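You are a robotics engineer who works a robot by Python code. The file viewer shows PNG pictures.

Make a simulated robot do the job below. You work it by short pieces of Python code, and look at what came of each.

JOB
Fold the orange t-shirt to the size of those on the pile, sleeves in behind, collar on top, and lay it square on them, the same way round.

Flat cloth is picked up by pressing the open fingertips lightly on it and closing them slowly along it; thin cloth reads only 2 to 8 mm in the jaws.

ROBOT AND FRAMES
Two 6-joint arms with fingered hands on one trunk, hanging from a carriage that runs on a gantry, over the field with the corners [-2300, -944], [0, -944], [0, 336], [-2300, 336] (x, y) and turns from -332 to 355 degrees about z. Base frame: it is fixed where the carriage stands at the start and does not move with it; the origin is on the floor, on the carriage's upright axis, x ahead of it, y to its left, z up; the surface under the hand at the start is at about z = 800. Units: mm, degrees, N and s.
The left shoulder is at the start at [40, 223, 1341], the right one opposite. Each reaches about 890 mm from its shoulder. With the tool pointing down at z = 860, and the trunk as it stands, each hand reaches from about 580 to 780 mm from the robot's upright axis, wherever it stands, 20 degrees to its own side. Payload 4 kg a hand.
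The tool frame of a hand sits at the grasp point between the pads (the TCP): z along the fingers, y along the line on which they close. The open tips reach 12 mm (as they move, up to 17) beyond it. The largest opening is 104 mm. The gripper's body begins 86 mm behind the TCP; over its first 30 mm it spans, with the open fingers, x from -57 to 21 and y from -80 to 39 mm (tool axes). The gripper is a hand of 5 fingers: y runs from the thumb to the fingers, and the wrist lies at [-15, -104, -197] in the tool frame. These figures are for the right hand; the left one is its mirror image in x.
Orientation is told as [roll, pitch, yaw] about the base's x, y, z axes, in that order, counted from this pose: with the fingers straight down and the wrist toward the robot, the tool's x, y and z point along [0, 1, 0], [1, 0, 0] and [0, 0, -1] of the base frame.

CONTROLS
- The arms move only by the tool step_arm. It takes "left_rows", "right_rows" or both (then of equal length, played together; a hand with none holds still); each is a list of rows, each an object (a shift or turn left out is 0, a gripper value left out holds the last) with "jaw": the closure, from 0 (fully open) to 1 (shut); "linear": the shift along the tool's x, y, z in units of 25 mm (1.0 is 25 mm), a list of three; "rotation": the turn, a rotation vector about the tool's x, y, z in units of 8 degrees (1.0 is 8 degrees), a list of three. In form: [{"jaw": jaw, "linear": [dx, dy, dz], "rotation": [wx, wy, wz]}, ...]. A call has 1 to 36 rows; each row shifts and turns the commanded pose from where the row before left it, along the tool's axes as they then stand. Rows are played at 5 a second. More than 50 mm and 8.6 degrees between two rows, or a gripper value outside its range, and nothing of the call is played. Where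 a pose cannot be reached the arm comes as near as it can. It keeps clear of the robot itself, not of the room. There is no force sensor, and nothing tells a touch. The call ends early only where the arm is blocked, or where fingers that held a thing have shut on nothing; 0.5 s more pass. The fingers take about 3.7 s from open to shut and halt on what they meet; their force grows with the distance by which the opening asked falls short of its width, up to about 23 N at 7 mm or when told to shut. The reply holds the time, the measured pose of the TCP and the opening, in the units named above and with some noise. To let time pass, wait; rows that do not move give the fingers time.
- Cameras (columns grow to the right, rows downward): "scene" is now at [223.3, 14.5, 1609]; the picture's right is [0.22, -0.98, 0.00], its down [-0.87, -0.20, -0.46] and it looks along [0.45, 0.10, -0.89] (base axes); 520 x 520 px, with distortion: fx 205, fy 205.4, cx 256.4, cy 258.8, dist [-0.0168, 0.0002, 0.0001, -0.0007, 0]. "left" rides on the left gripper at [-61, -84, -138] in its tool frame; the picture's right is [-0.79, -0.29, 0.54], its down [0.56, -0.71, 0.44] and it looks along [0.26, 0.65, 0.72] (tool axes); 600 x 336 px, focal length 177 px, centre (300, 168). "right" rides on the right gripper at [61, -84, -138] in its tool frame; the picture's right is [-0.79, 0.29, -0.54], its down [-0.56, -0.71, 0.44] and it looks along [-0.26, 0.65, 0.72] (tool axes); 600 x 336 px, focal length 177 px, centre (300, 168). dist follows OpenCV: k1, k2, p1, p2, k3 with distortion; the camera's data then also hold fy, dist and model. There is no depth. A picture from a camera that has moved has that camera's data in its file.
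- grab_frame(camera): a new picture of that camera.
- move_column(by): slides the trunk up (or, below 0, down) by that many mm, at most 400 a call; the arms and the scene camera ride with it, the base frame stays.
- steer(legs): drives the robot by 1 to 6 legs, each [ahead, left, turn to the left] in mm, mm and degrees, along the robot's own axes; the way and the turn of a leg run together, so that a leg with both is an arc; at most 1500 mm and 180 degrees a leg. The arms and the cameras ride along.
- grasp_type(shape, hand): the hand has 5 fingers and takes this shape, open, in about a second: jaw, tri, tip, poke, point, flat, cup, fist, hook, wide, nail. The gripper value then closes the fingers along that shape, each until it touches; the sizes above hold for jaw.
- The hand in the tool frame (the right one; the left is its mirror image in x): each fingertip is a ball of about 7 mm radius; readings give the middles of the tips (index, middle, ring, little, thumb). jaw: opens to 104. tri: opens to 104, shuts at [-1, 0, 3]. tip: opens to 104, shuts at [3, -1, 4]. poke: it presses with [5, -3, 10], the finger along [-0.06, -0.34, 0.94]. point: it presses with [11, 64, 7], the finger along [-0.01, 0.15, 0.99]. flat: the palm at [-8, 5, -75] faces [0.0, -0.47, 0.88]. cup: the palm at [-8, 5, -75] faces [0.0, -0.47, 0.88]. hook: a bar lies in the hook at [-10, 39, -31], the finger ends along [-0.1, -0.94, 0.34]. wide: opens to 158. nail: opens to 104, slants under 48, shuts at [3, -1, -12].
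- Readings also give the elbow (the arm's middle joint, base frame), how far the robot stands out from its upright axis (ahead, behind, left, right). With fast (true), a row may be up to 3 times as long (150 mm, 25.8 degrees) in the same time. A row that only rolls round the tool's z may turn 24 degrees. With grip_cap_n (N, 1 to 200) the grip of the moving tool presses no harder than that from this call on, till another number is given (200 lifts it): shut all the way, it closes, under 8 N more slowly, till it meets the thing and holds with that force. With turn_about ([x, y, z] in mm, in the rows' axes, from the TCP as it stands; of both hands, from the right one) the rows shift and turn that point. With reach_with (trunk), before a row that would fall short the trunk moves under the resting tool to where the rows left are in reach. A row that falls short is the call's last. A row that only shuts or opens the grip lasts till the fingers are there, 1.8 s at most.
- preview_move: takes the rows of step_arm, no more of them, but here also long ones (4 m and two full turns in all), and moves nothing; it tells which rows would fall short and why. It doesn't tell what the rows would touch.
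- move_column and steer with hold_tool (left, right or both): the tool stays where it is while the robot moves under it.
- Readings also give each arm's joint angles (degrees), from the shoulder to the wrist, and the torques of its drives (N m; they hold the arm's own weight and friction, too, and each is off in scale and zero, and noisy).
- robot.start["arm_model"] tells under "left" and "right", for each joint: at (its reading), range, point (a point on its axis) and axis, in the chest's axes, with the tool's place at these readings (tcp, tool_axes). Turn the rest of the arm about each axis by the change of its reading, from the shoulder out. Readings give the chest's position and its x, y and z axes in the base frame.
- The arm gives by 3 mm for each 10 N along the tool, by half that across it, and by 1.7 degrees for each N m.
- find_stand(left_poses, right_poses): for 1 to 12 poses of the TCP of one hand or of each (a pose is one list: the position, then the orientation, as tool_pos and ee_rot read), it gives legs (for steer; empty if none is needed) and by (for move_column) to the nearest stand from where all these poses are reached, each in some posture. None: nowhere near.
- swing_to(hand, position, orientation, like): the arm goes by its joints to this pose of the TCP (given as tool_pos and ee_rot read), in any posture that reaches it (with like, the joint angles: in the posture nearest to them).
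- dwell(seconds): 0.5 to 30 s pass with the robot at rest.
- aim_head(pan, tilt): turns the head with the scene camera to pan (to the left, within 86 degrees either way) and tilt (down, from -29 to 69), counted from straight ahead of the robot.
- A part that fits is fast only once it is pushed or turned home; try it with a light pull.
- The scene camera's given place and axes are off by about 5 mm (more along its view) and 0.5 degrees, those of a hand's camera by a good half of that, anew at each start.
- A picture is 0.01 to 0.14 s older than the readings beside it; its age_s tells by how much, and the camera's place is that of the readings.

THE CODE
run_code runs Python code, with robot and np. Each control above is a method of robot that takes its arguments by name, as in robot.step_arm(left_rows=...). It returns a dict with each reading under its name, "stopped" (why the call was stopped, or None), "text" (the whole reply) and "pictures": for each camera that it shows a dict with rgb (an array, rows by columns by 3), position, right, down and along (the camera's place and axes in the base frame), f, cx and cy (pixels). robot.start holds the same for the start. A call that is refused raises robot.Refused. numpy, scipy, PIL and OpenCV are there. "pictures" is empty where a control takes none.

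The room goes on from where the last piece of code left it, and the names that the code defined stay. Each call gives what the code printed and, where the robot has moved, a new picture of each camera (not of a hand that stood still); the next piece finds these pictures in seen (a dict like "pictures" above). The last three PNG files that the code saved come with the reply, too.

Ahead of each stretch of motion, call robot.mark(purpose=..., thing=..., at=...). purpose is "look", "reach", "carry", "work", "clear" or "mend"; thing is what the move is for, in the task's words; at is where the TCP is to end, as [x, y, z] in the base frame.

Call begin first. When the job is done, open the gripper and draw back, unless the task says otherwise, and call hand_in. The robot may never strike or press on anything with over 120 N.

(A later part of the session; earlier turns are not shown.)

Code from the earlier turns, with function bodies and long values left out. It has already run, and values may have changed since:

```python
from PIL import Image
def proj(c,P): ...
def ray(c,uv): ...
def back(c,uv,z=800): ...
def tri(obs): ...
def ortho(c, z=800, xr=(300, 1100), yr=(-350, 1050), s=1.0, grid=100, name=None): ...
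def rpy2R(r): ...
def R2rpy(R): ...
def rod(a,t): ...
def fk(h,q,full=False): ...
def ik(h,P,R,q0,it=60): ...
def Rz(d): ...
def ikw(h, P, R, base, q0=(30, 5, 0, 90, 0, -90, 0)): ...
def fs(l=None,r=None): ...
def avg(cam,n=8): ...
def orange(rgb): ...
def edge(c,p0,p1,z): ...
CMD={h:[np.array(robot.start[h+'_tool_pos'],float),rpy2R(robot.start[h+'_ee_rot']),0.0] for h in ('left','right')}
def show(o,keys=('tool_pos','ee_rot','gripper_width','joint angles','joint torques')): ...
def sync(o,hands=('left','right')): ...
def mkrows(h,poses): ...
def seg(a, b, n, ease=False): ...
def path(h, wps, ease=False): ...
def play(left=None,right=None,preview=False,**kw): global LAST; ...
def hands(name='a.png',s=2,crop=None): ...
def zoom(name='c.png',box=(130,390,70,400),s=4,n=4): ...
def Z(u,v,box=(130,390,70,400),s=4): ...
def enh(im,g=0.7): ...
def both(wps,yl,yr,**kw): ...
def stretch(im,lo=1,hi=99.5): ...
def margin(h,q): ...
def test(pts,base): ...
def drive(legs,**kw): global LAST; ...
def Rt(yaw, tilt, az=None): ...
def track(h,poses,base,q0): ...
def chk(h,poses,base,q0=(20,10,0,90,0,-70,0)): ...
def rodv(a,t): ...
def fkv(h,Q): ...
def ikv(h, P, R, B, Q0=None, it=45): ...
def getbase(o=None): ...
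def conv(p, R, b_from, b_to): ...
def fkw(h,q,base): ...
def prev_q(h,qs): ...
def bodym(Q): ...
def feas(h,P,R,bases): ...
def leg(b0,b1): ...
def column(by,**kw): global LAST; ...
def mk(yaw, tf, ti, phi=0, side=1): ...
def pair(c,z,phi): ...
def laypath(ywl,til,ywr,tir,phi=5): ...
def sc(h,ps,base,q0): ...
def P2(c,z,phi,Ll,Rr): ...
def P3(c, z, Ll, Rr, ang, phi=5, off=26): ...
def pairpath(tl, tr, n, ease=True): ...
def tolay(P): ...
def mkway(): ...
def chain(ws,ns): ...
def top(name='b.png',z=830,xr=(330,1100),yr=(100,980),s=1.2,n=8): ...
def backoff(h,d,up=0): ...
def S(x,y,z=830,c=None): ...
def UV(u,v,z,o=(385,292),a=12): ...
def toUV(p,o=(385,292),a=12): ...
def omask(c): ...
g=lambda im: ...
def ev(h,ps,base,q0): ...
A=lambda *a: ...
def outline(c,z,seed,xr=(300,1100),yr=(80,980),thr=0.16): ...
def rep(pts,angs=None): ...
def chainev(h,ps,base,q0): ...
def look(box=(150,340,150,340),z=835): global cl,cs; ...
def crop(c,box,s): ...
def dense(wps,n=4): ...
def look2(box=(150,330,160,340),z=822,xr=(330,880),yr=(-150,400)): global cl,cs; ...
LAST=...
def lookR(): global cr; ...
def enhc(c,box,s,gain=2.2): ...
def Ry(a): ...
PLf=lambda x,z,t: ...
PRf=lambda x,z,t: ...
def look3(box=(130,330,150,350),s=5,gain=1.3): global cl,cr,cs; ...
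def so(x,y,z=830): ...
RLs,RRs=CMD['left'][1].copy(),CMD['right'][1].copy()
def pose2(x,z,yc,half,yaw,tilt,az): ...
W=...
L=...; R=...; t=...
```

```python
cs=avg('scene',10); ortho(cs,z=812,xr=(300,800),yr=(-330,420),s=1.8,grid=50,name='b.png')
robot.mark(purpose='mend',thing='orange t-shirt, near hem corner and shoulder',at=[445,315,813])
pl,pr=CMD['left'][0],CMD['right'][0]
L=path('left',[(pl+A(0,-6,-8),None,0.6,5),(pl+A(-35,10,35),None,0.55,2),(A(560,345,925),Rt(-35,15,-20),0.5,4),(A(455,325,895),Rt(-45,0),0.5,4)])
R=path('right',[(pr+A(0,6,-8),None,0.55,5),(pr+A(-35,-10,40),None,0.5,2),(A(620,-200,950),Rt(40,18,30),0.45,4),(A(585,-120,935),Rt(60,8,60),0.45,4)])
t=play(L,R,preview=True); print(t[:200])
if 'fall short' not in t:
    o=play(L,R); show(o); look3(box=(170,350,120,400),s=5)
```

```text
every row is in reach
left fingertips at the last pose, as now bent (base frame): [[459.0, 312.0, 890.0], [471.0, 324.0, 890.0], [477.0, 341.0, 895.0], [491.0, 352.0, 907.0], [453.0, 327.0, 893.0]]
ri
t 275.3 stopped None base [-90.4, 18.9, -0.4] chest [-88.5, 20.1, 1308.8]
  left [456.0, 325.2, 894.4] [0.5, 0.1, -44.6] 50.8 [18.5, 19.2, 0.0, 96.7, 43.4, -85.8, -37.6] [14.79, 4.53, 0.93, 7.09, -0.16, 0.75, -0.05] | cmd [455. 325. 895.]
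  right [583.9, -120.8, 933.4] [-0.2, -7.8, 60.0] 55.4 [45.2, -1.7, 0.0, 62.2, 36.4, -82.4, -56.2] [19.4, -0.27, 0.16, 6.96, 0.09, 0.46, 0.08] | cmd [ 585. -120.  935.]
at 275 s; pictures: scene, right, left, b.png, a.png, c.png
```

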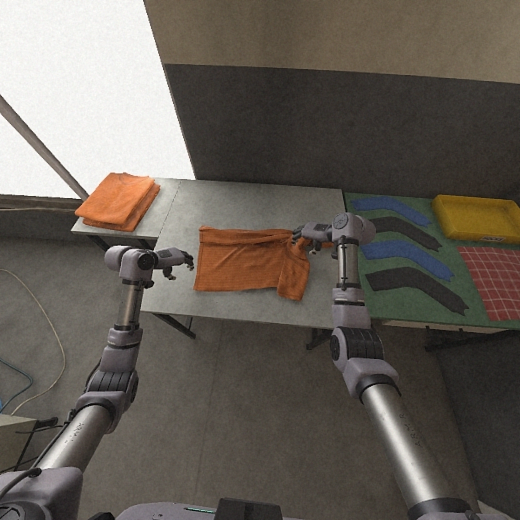

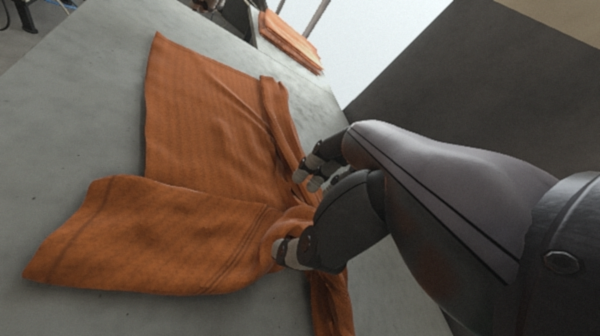

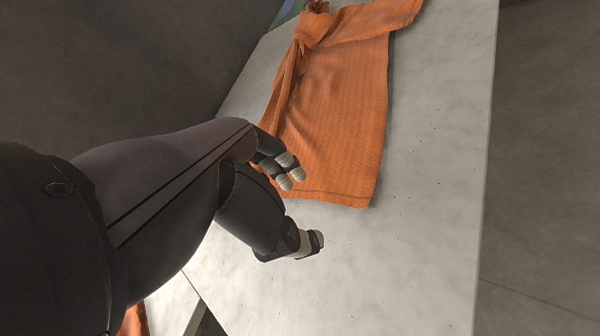

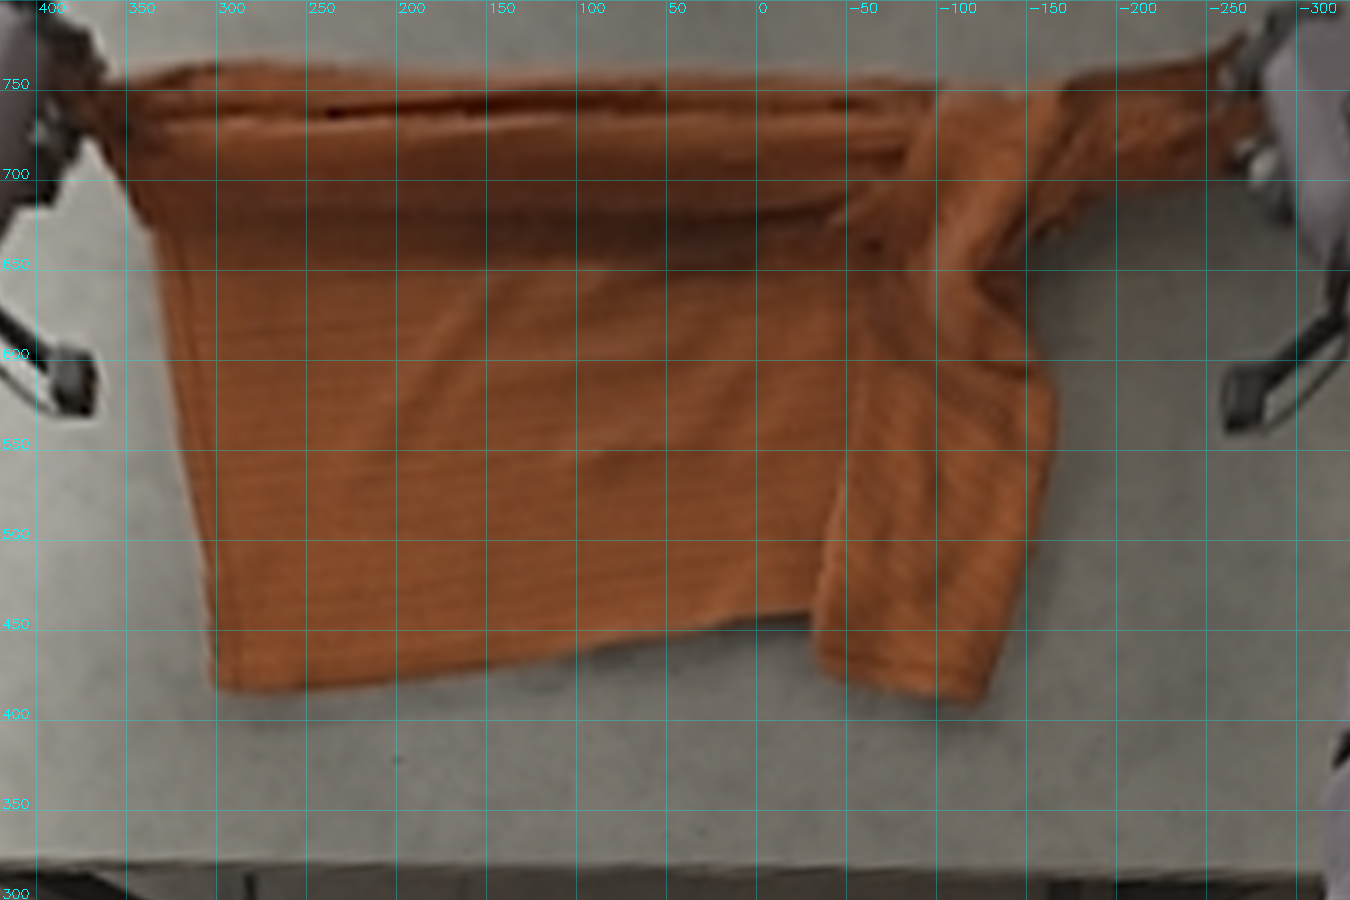

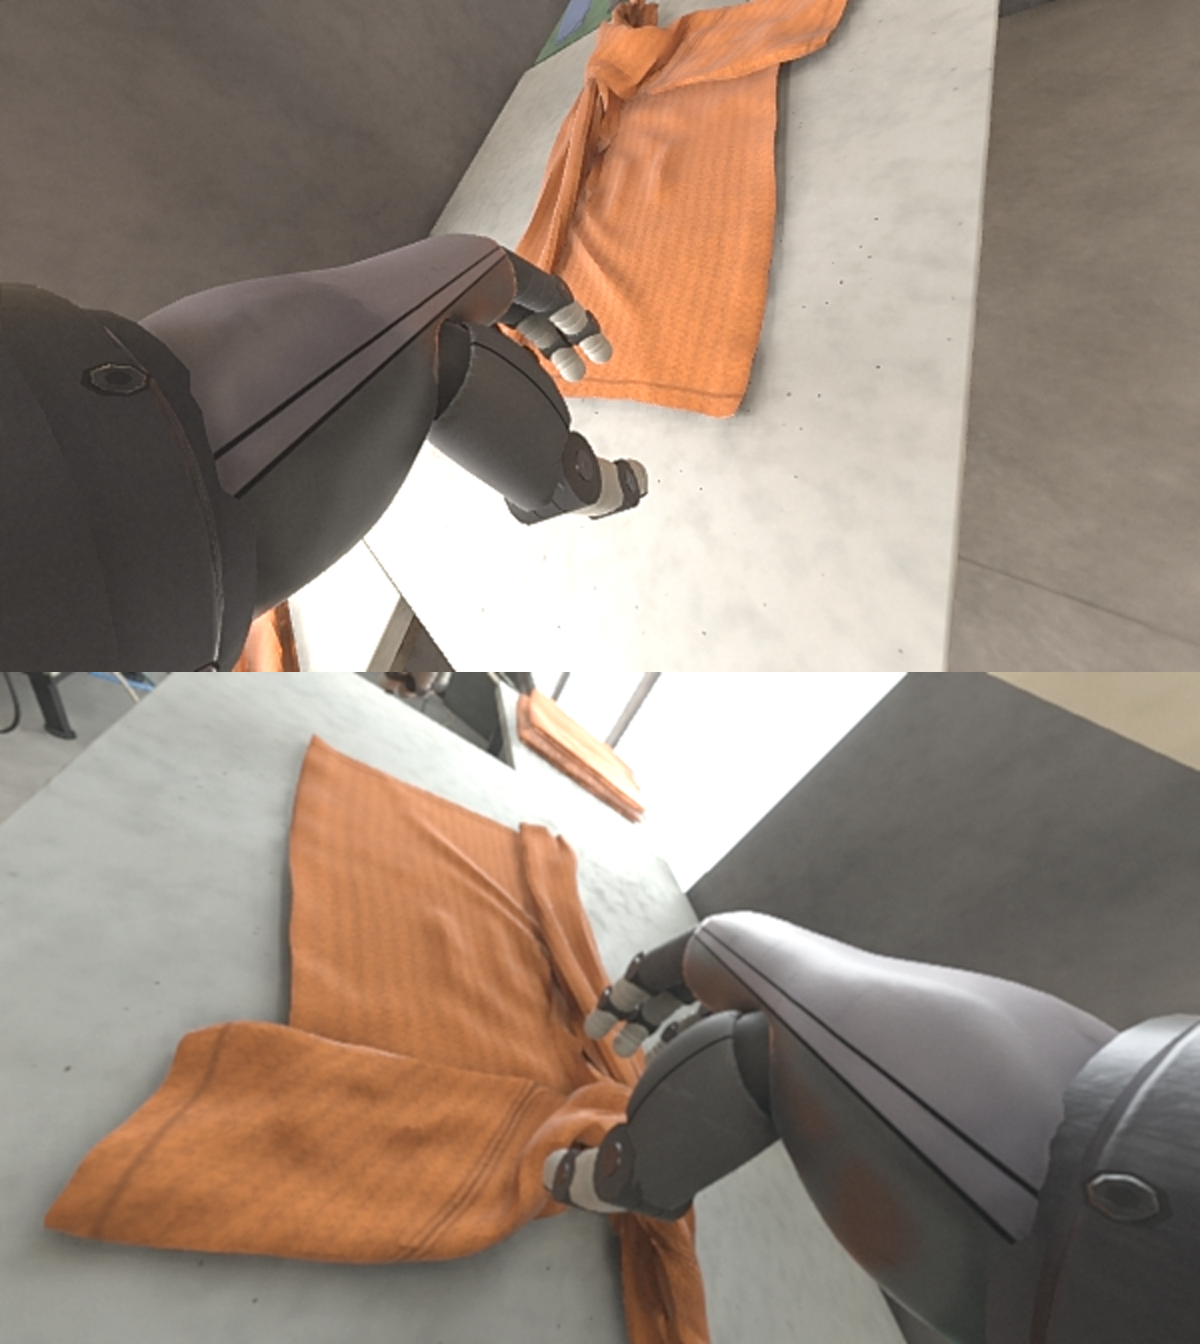

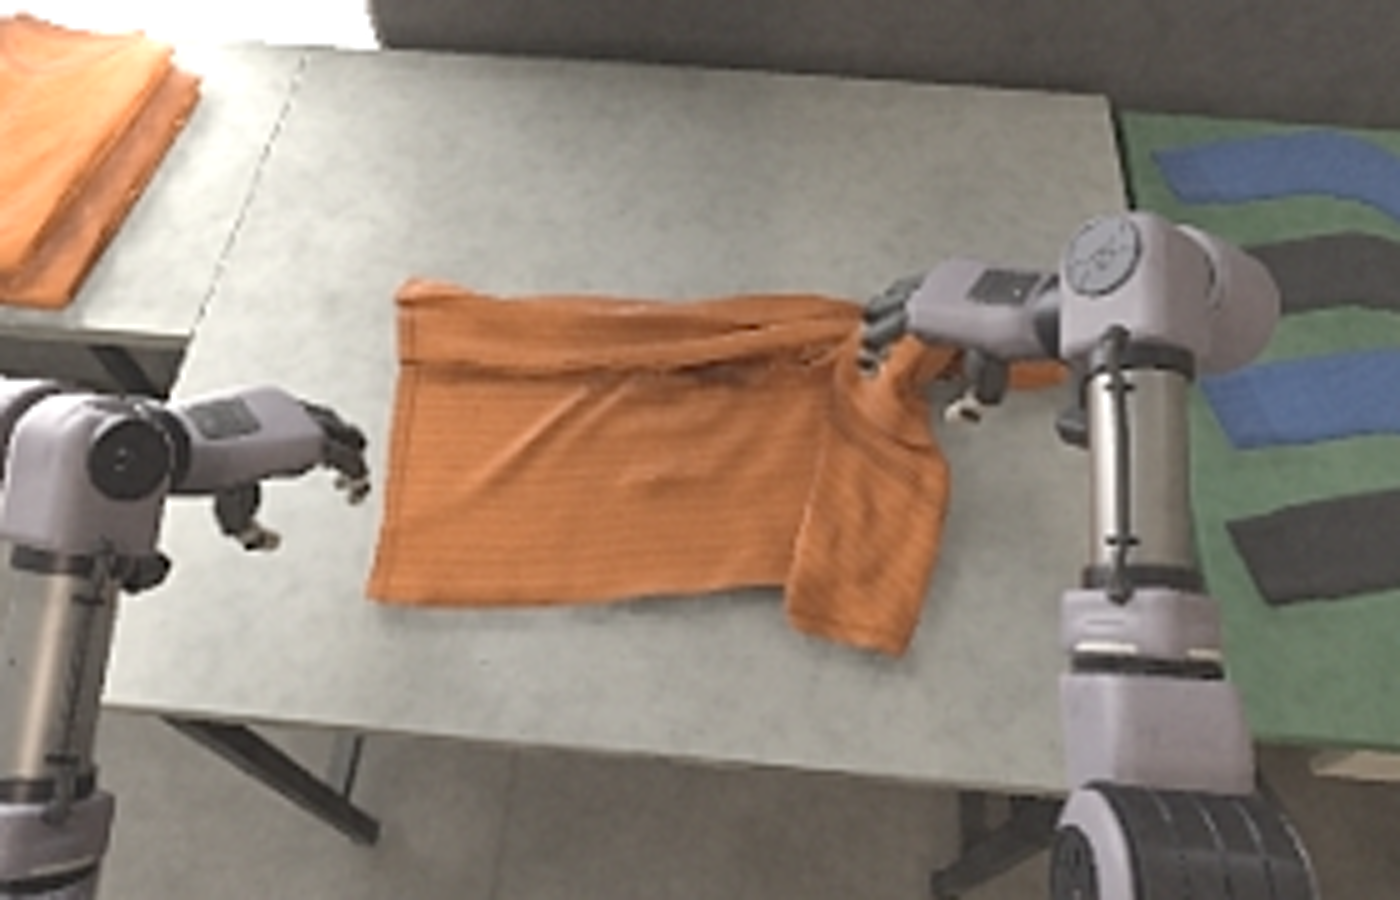

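```python
cl=avg('left',4); cr=avg('right',4)
print(back(cl,(368,207),804),back(cr,(95,181),820),back(cr,(23,275),808),back(cr,(146,176),803))
L=path('left',[(A(452,275,840),Rt(-45,0),0.53,5),(A(452,274,820),None,None,2),(A(452,274,811.8),None,None,3),(None,None,None,1)])
R=path('right',[(A(436,-62,880),Rt(66,0),0.55,5),(A(434,-60,825),None,None,2),(A(434,-60,812.5),None,None,3),(None,None,None,1)])
t=play(L,R,preview=True); print(t[:200])
if 'fall short' not in t:
    o=play(L,R); show(o); look3(box=(170,350,120,400),s=5)
```

```text
[426.6 294.3 804. ] [425.3 -55.3 820. ] [ 407.1 -133.5  808. ] [461.3 -33.7 803. ]
right hand would fall short: row 5 (row 5: the arm would meet the robot's body; short by 18.0 mm and 1.0 degrees; another posture of the arm reaches the last pose; with reach_with the robot looks for
at 275 s; pictures: scene
```

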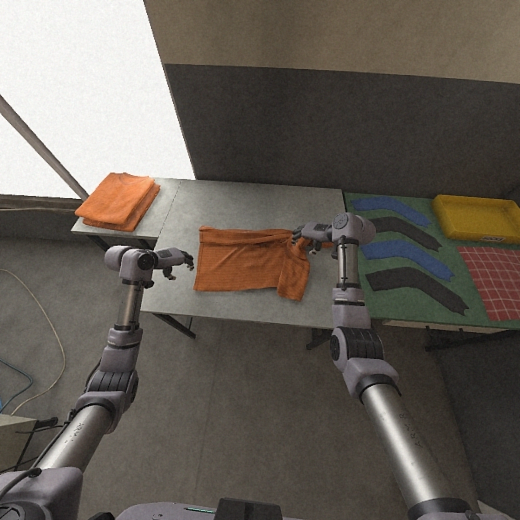

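```python
import inspect
print(CMD, getbase())
```

```text
{'left': [array([455., 325., 895.]), array([[ 0.7,  0.7, -0. ],
       [ 0.7, -0.7,  0. ],
       [-0. , -0. , -1. ]]), 0.5], 'right': [array([ 585., -120.,  935.]), array([[-0.9,  0.5,  0.1],
       [ 0.5,  0.9,  0.1],
       [-0. ,  0.1, -1. ]]), 0.45]} (-88.5, 20.1, -0.372417322016841, 1308.8)
at 275 s; pictures: none, as the robot has not moved
```

```python
cs=avg('scene',8)
Image.fromarray(enhc(cs,(130,390,120,420),3,1.2)).save('c.png')
ortho(cs,z=805,xr=(300,1100),yr=(-400,600),s=1.2,grid=50,name='b.png')
hands('a.png',s=1.6)
print(robot.preview_move.__doc__)
```

```text
None
at 275 s; pictures: c.png, b.png, a.png
```

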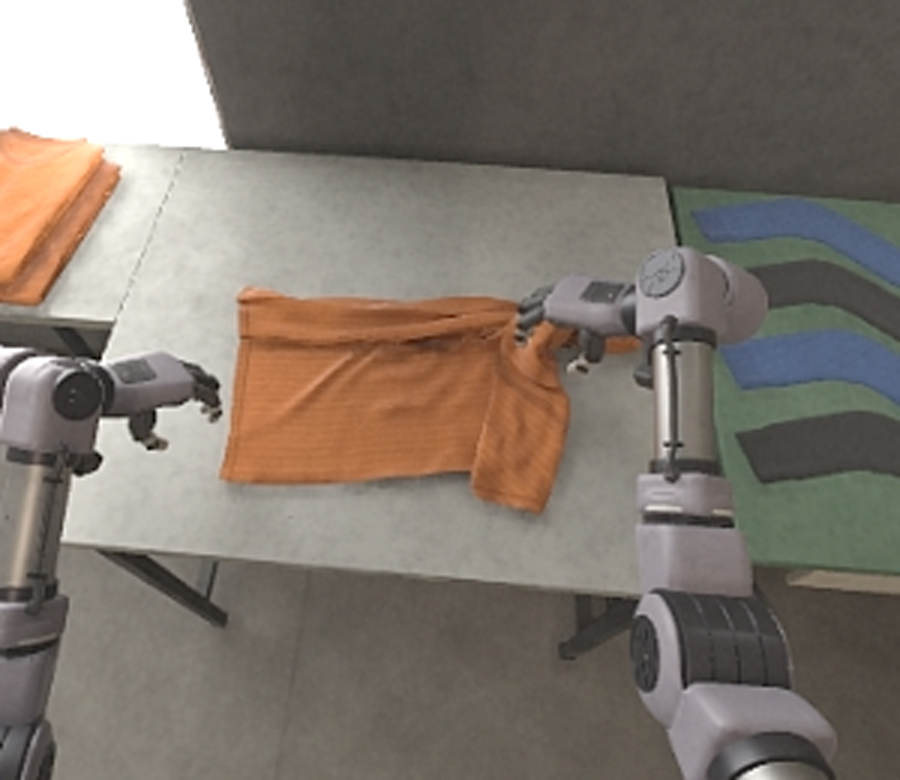

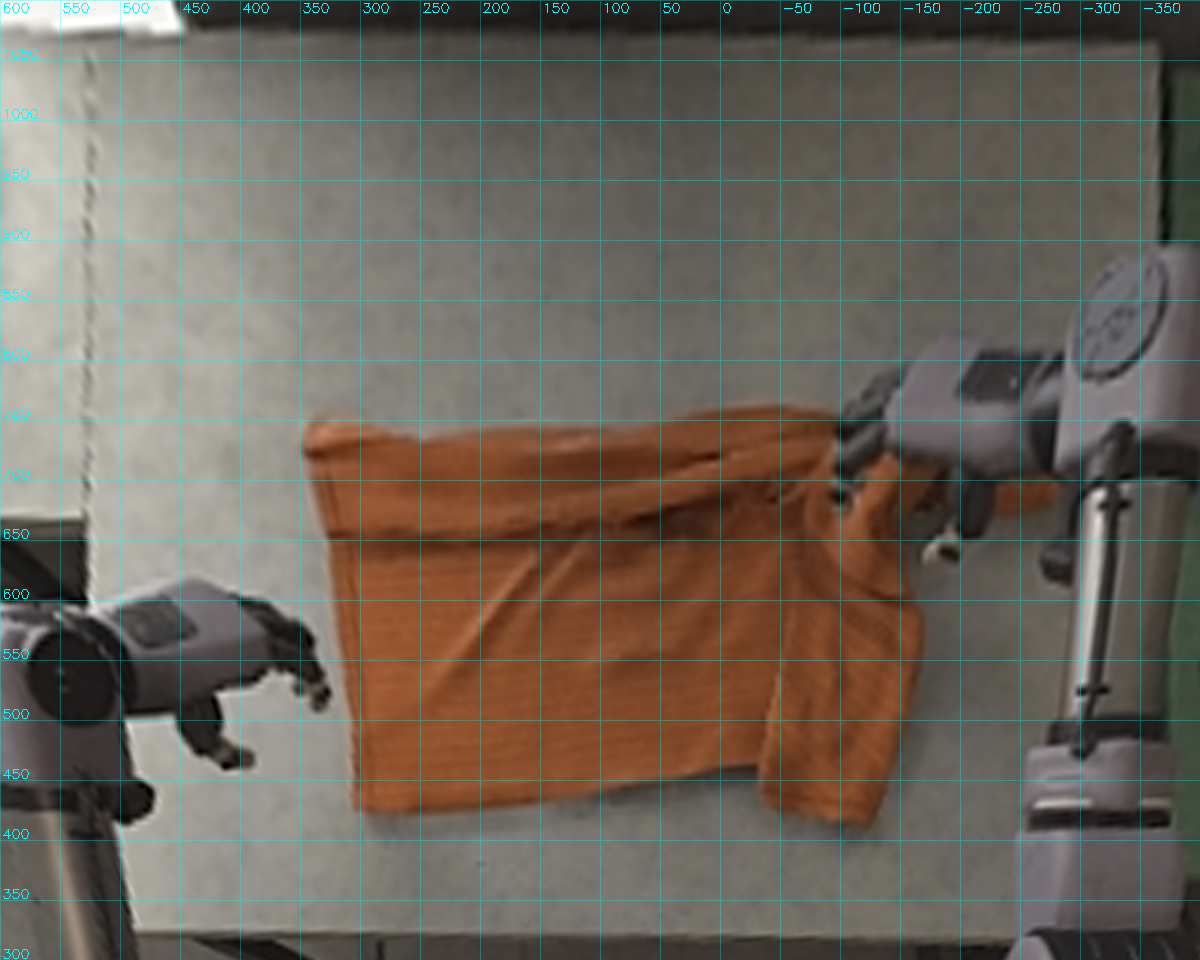

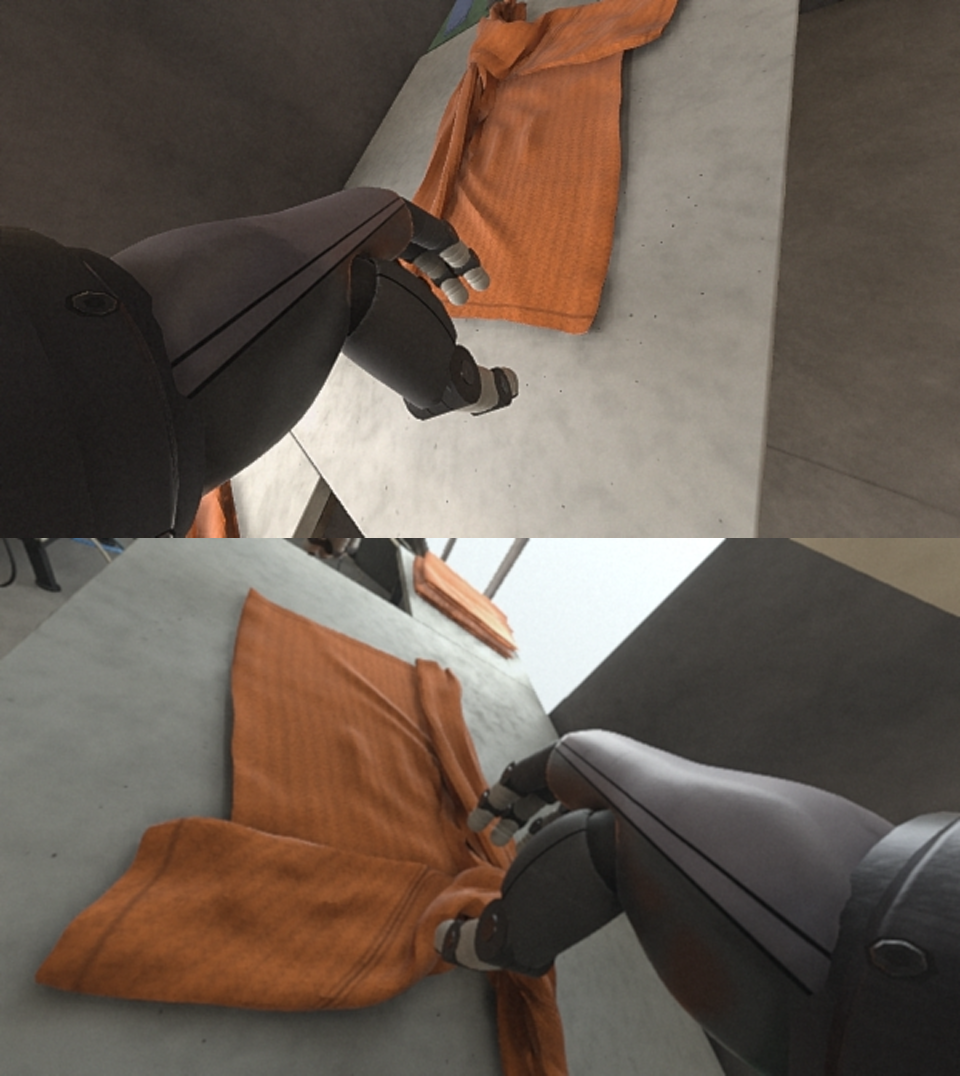

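```python
cl=avg('left',4); cr=avg('right',4)
print('hem corner', back(cl,(369,208),804), back(cr,(156,32),804))
print('sleeve top corner', back(cr,(150/1.6,(828-538)/1.6),810), 'other', back(cr,(37/1.6,(977-538)/1.6),803), back(cr,(188/1.6,(818-538)/1.6),810),'edge',back(cr,(232/1.6,(820-538)/1.6),804))
o1=ortho(cr,z=807,xr=(350,800),yr=(-330,120),s=2.0,grid=50)
o2=ortho(cl,z=804,xr=(350,800),yr=(-50,400),s=2.0,grid=50)
Image.fromarray(np.hstack([o2,o1])).save('a.png')
b=getbase(); b1=(-88,95,0,b[3])
for yaw in (45,66,80):
    print(yaw, ev('right',[(A(436,-66,812.5),Rt(yaw,0)),(A(360,-230,830),Rt(yaw-20,0))],b1,LAST['right_joint angles'])[0])
print(ev('left',[(A(456,270,812),Rt(-45,0)),(A(456,345,830),Rt(-45,0))],b1,LAST['left_joint angles'])[0])
```

```text
hem corner [425.1 295.3 804. ] [416.  307.1 804. ]
sleeve top corner [422.2 -50.5 810. ] other [ 405.6 -132.1  803. ] [437.6 -40.3 810. ] edge [460.5 -34.8 804. ]
45 [ 5.6 33.2]
66 [ 9.9 37.7]
80 [11.8 33.4]
[ 8.4 19.8]
at 275 s; pictures: a.png
```

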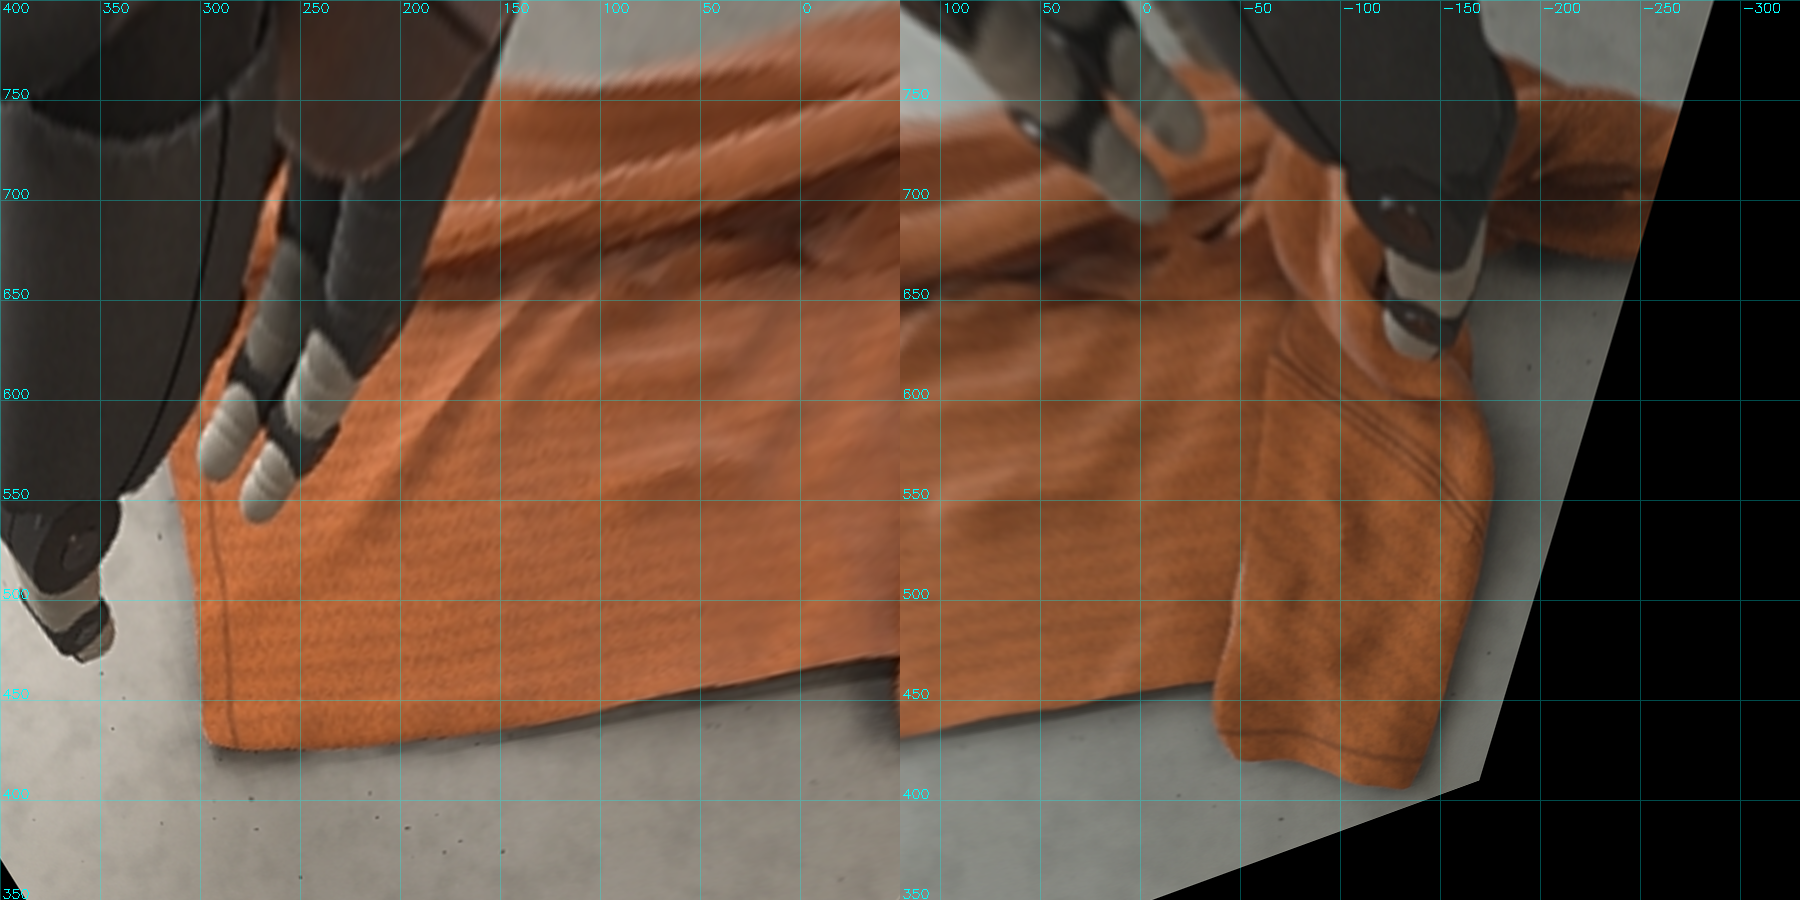

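```python
robot.mark(purpose='mend',thing='orange t-shirt',at=[433,-50,812])
b=getbase(); o=drive([leg(b,(-95,105,0))]); show(o)
RL=Rt(-45,0); RR=Rt(80,8,0)
L=path('left',[(A(457,269,850),RL,0.53,7)])
R=path('right',[(A(433,-50,850),RR,0.6,7)])
L2=L+seg(L[-1],(A(457,269,811.8),RL,0.53),3); R2=R+seg(R[-1],(A(433,-50,812),RR,0.6),3)
t=play(L2,R2,preview=True); print(t[:500])
if 'fall short' not in t:
    o=play(L,R); show(o); look3(box=(180,340,170,370),s=5)
```

```text
t 276.9 stopped None base [-94.1, 103.3, 0.0] chest [-94.4, 105.8, 1308.8]
  left [448.1, 414.6, 894.5] [0.3, 0.1, -44.2] 50.8 [18.6, 19.2, 0.0, 96.6, 43.6, -85.8, -37.5] [14.38, 4.48, 0.55, 7.36, -0.22, 0.84, -0.1] | cmd [448.1 414.6 894.5]
  right [579.1, -30.1, 933.6] [-0.2, -7.9, 60.3] 55.4 [45.2, -1.8, 0.0, 62.2, 36.4, -82.3, -56.0] [19.18, -0.83, 0.17, 6.81, 0.04, 0.41, 0.04] | cmd [579.1 -30.1 933.6]
every row is in reach
left fingertips at the last pose, as now bent (base frame): [[473.0, 239.0, 808.0], [487.0, 253.0, 808.0], [500.0, 266.0, 812.0], [515.0, 281.0, 824.0], [432.0, 293.0, 809.0]]
right fingertips at the last pose, as now bent (base frame): [[431.0, -13.0, 808.0], [450.0, -16.0, 811.0], [468.0, -19.0, 817.0], [487.0, -23.0, 832.0], [427.0, -85.0, 808.0]]
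t 278.7 stopped None base [-94.2, 103.6, 0.0] chest [-94.6, 106.3, 1308.8]
  left [456.3, 269.1, 850.0] [0.2, 0.1, -44.7] 50.2 [18.6, -5.3, 0.0, 91.7, 19.7, -82.9, -42.0] [14.2, -1.89, 0.64, 7.92, -0.11, 0.86, -0.15] | cmd [457. 269. 850.]
  right [432.4, -49.2, 849.8] [-7.9, -1.2, 79.8] 42.2 [19.6, -2.1, 0.0, 91.8, 34.2, -94.7, -73.8] [13.79, -1.11, 0.25, 6.47, 0.07, 0.18, 0.1] | cmd [433. -50. 850.]
at 279 s; pictures: scene, right, left, a.png, c.png
```

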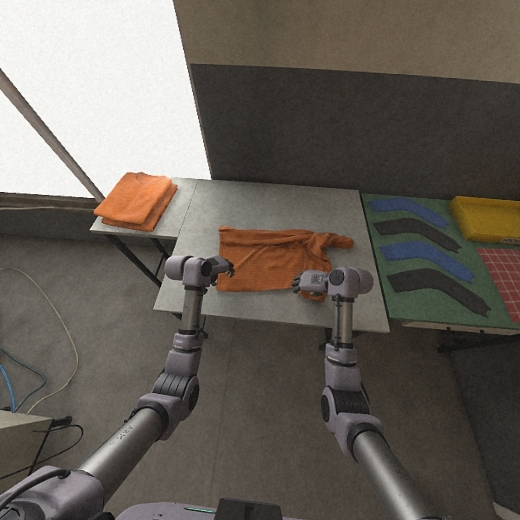

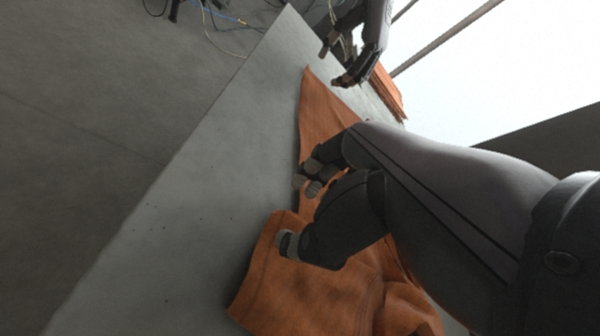

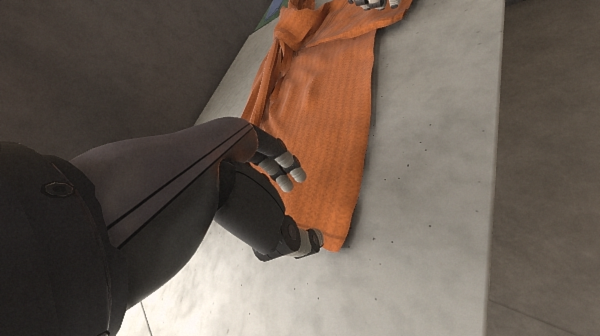

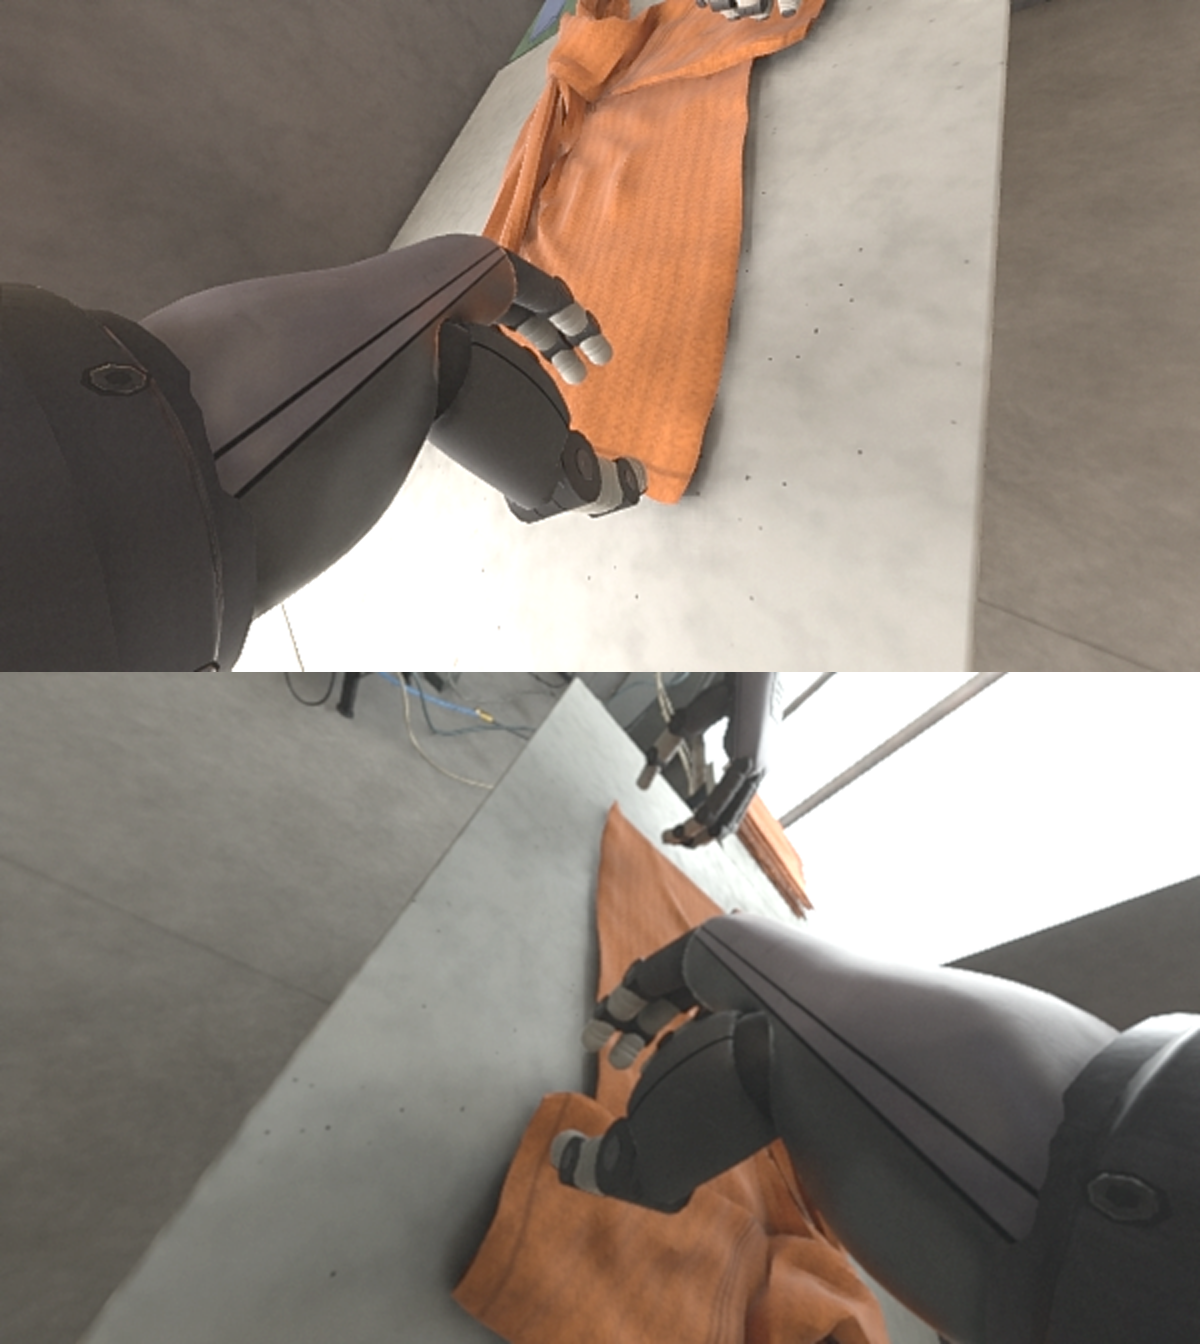

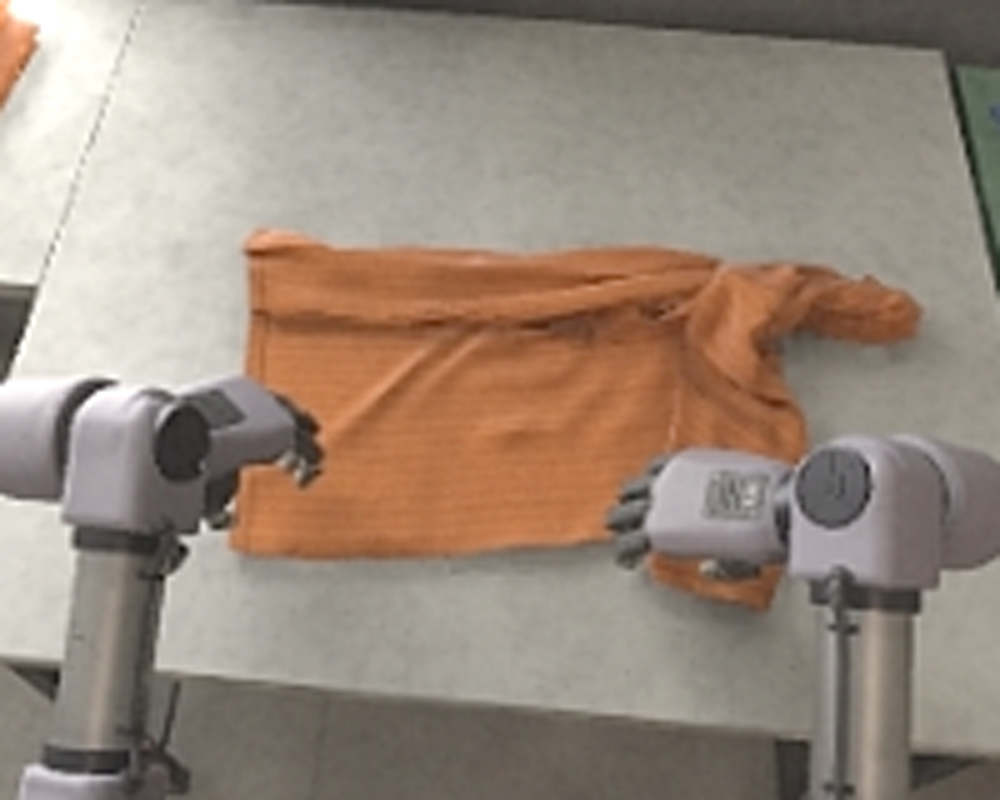

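```python
o1=ortho(cr,z=807,xr=(350,550),yr=(-180,20),s=4.0,grid=25)
o2=ortho(cl,z=804,xr=(380,580),yr=(150,350),s=4.0,grid=25)
Image.fromarray(np.hstack([o2,o1])).save('a.png')
```

```text
at 279 s; pictures: a.png
```

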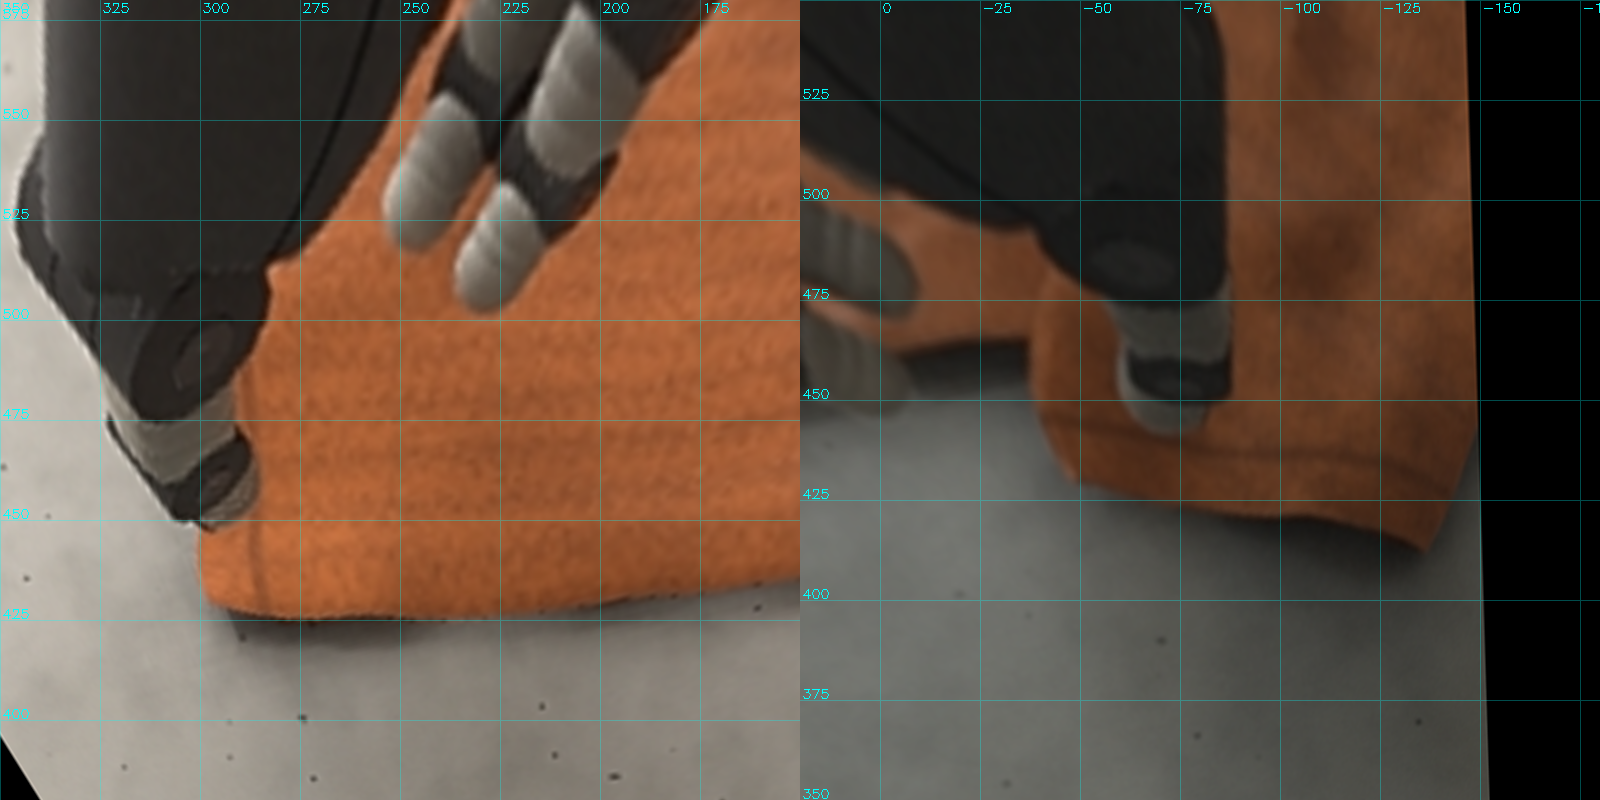

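```python
L=path('left',[(A(459,267,822),RL,0.53,2),(A(459,267,811.6),RL,0.53,2),(None,None,1.0,13),(None,None,None,2),(A(459,275,820),RL,None,3)])
R=path('right',[(A(437,-51,824),RR,0.6,2),(A(437,-51,812),RR,0.6,2),(None,None,1.0,13),(None,None,None,2),(A(430,-58,865),RR,None,3)])
t=play(L,R,preview=True); print(t[:60])
if 'fall short' not in t:
    o=play(L,R); show(o); look3(box=(180,340,170,370),s=5)
```

```text
every row is in reach
left fingertips at the last pose, as n
t 286.5 stopped None base [-94.1, 103.6, 0.0] chest [-94.4, 106.2, 1308.8]
  left [458.5, 275.2, 819.7] [0.2, 0.1, -44.7] 4.3 [18.1, -4.0, 0.0, 86.9, 21.5, -78.0, -43.9] [14.24, -2.27, 1.02, 8.41, -0.33, 0.61, -0.05] | cmd [459. 275. 820.]
  right [430.3, -57.4, 865.3] [-7.9, -1.3, 80.3] 3.6 [19.8, -0.7, 0.0, 94.5, 35.9, -97.2, -72.5] [13.35, -0.74, 0.18, 6.55, -0.02, 0.28, 0.03] | cmd [430. -58. 865.]
at 287 s; pictures: scene, right, left, a.png, c.png
```

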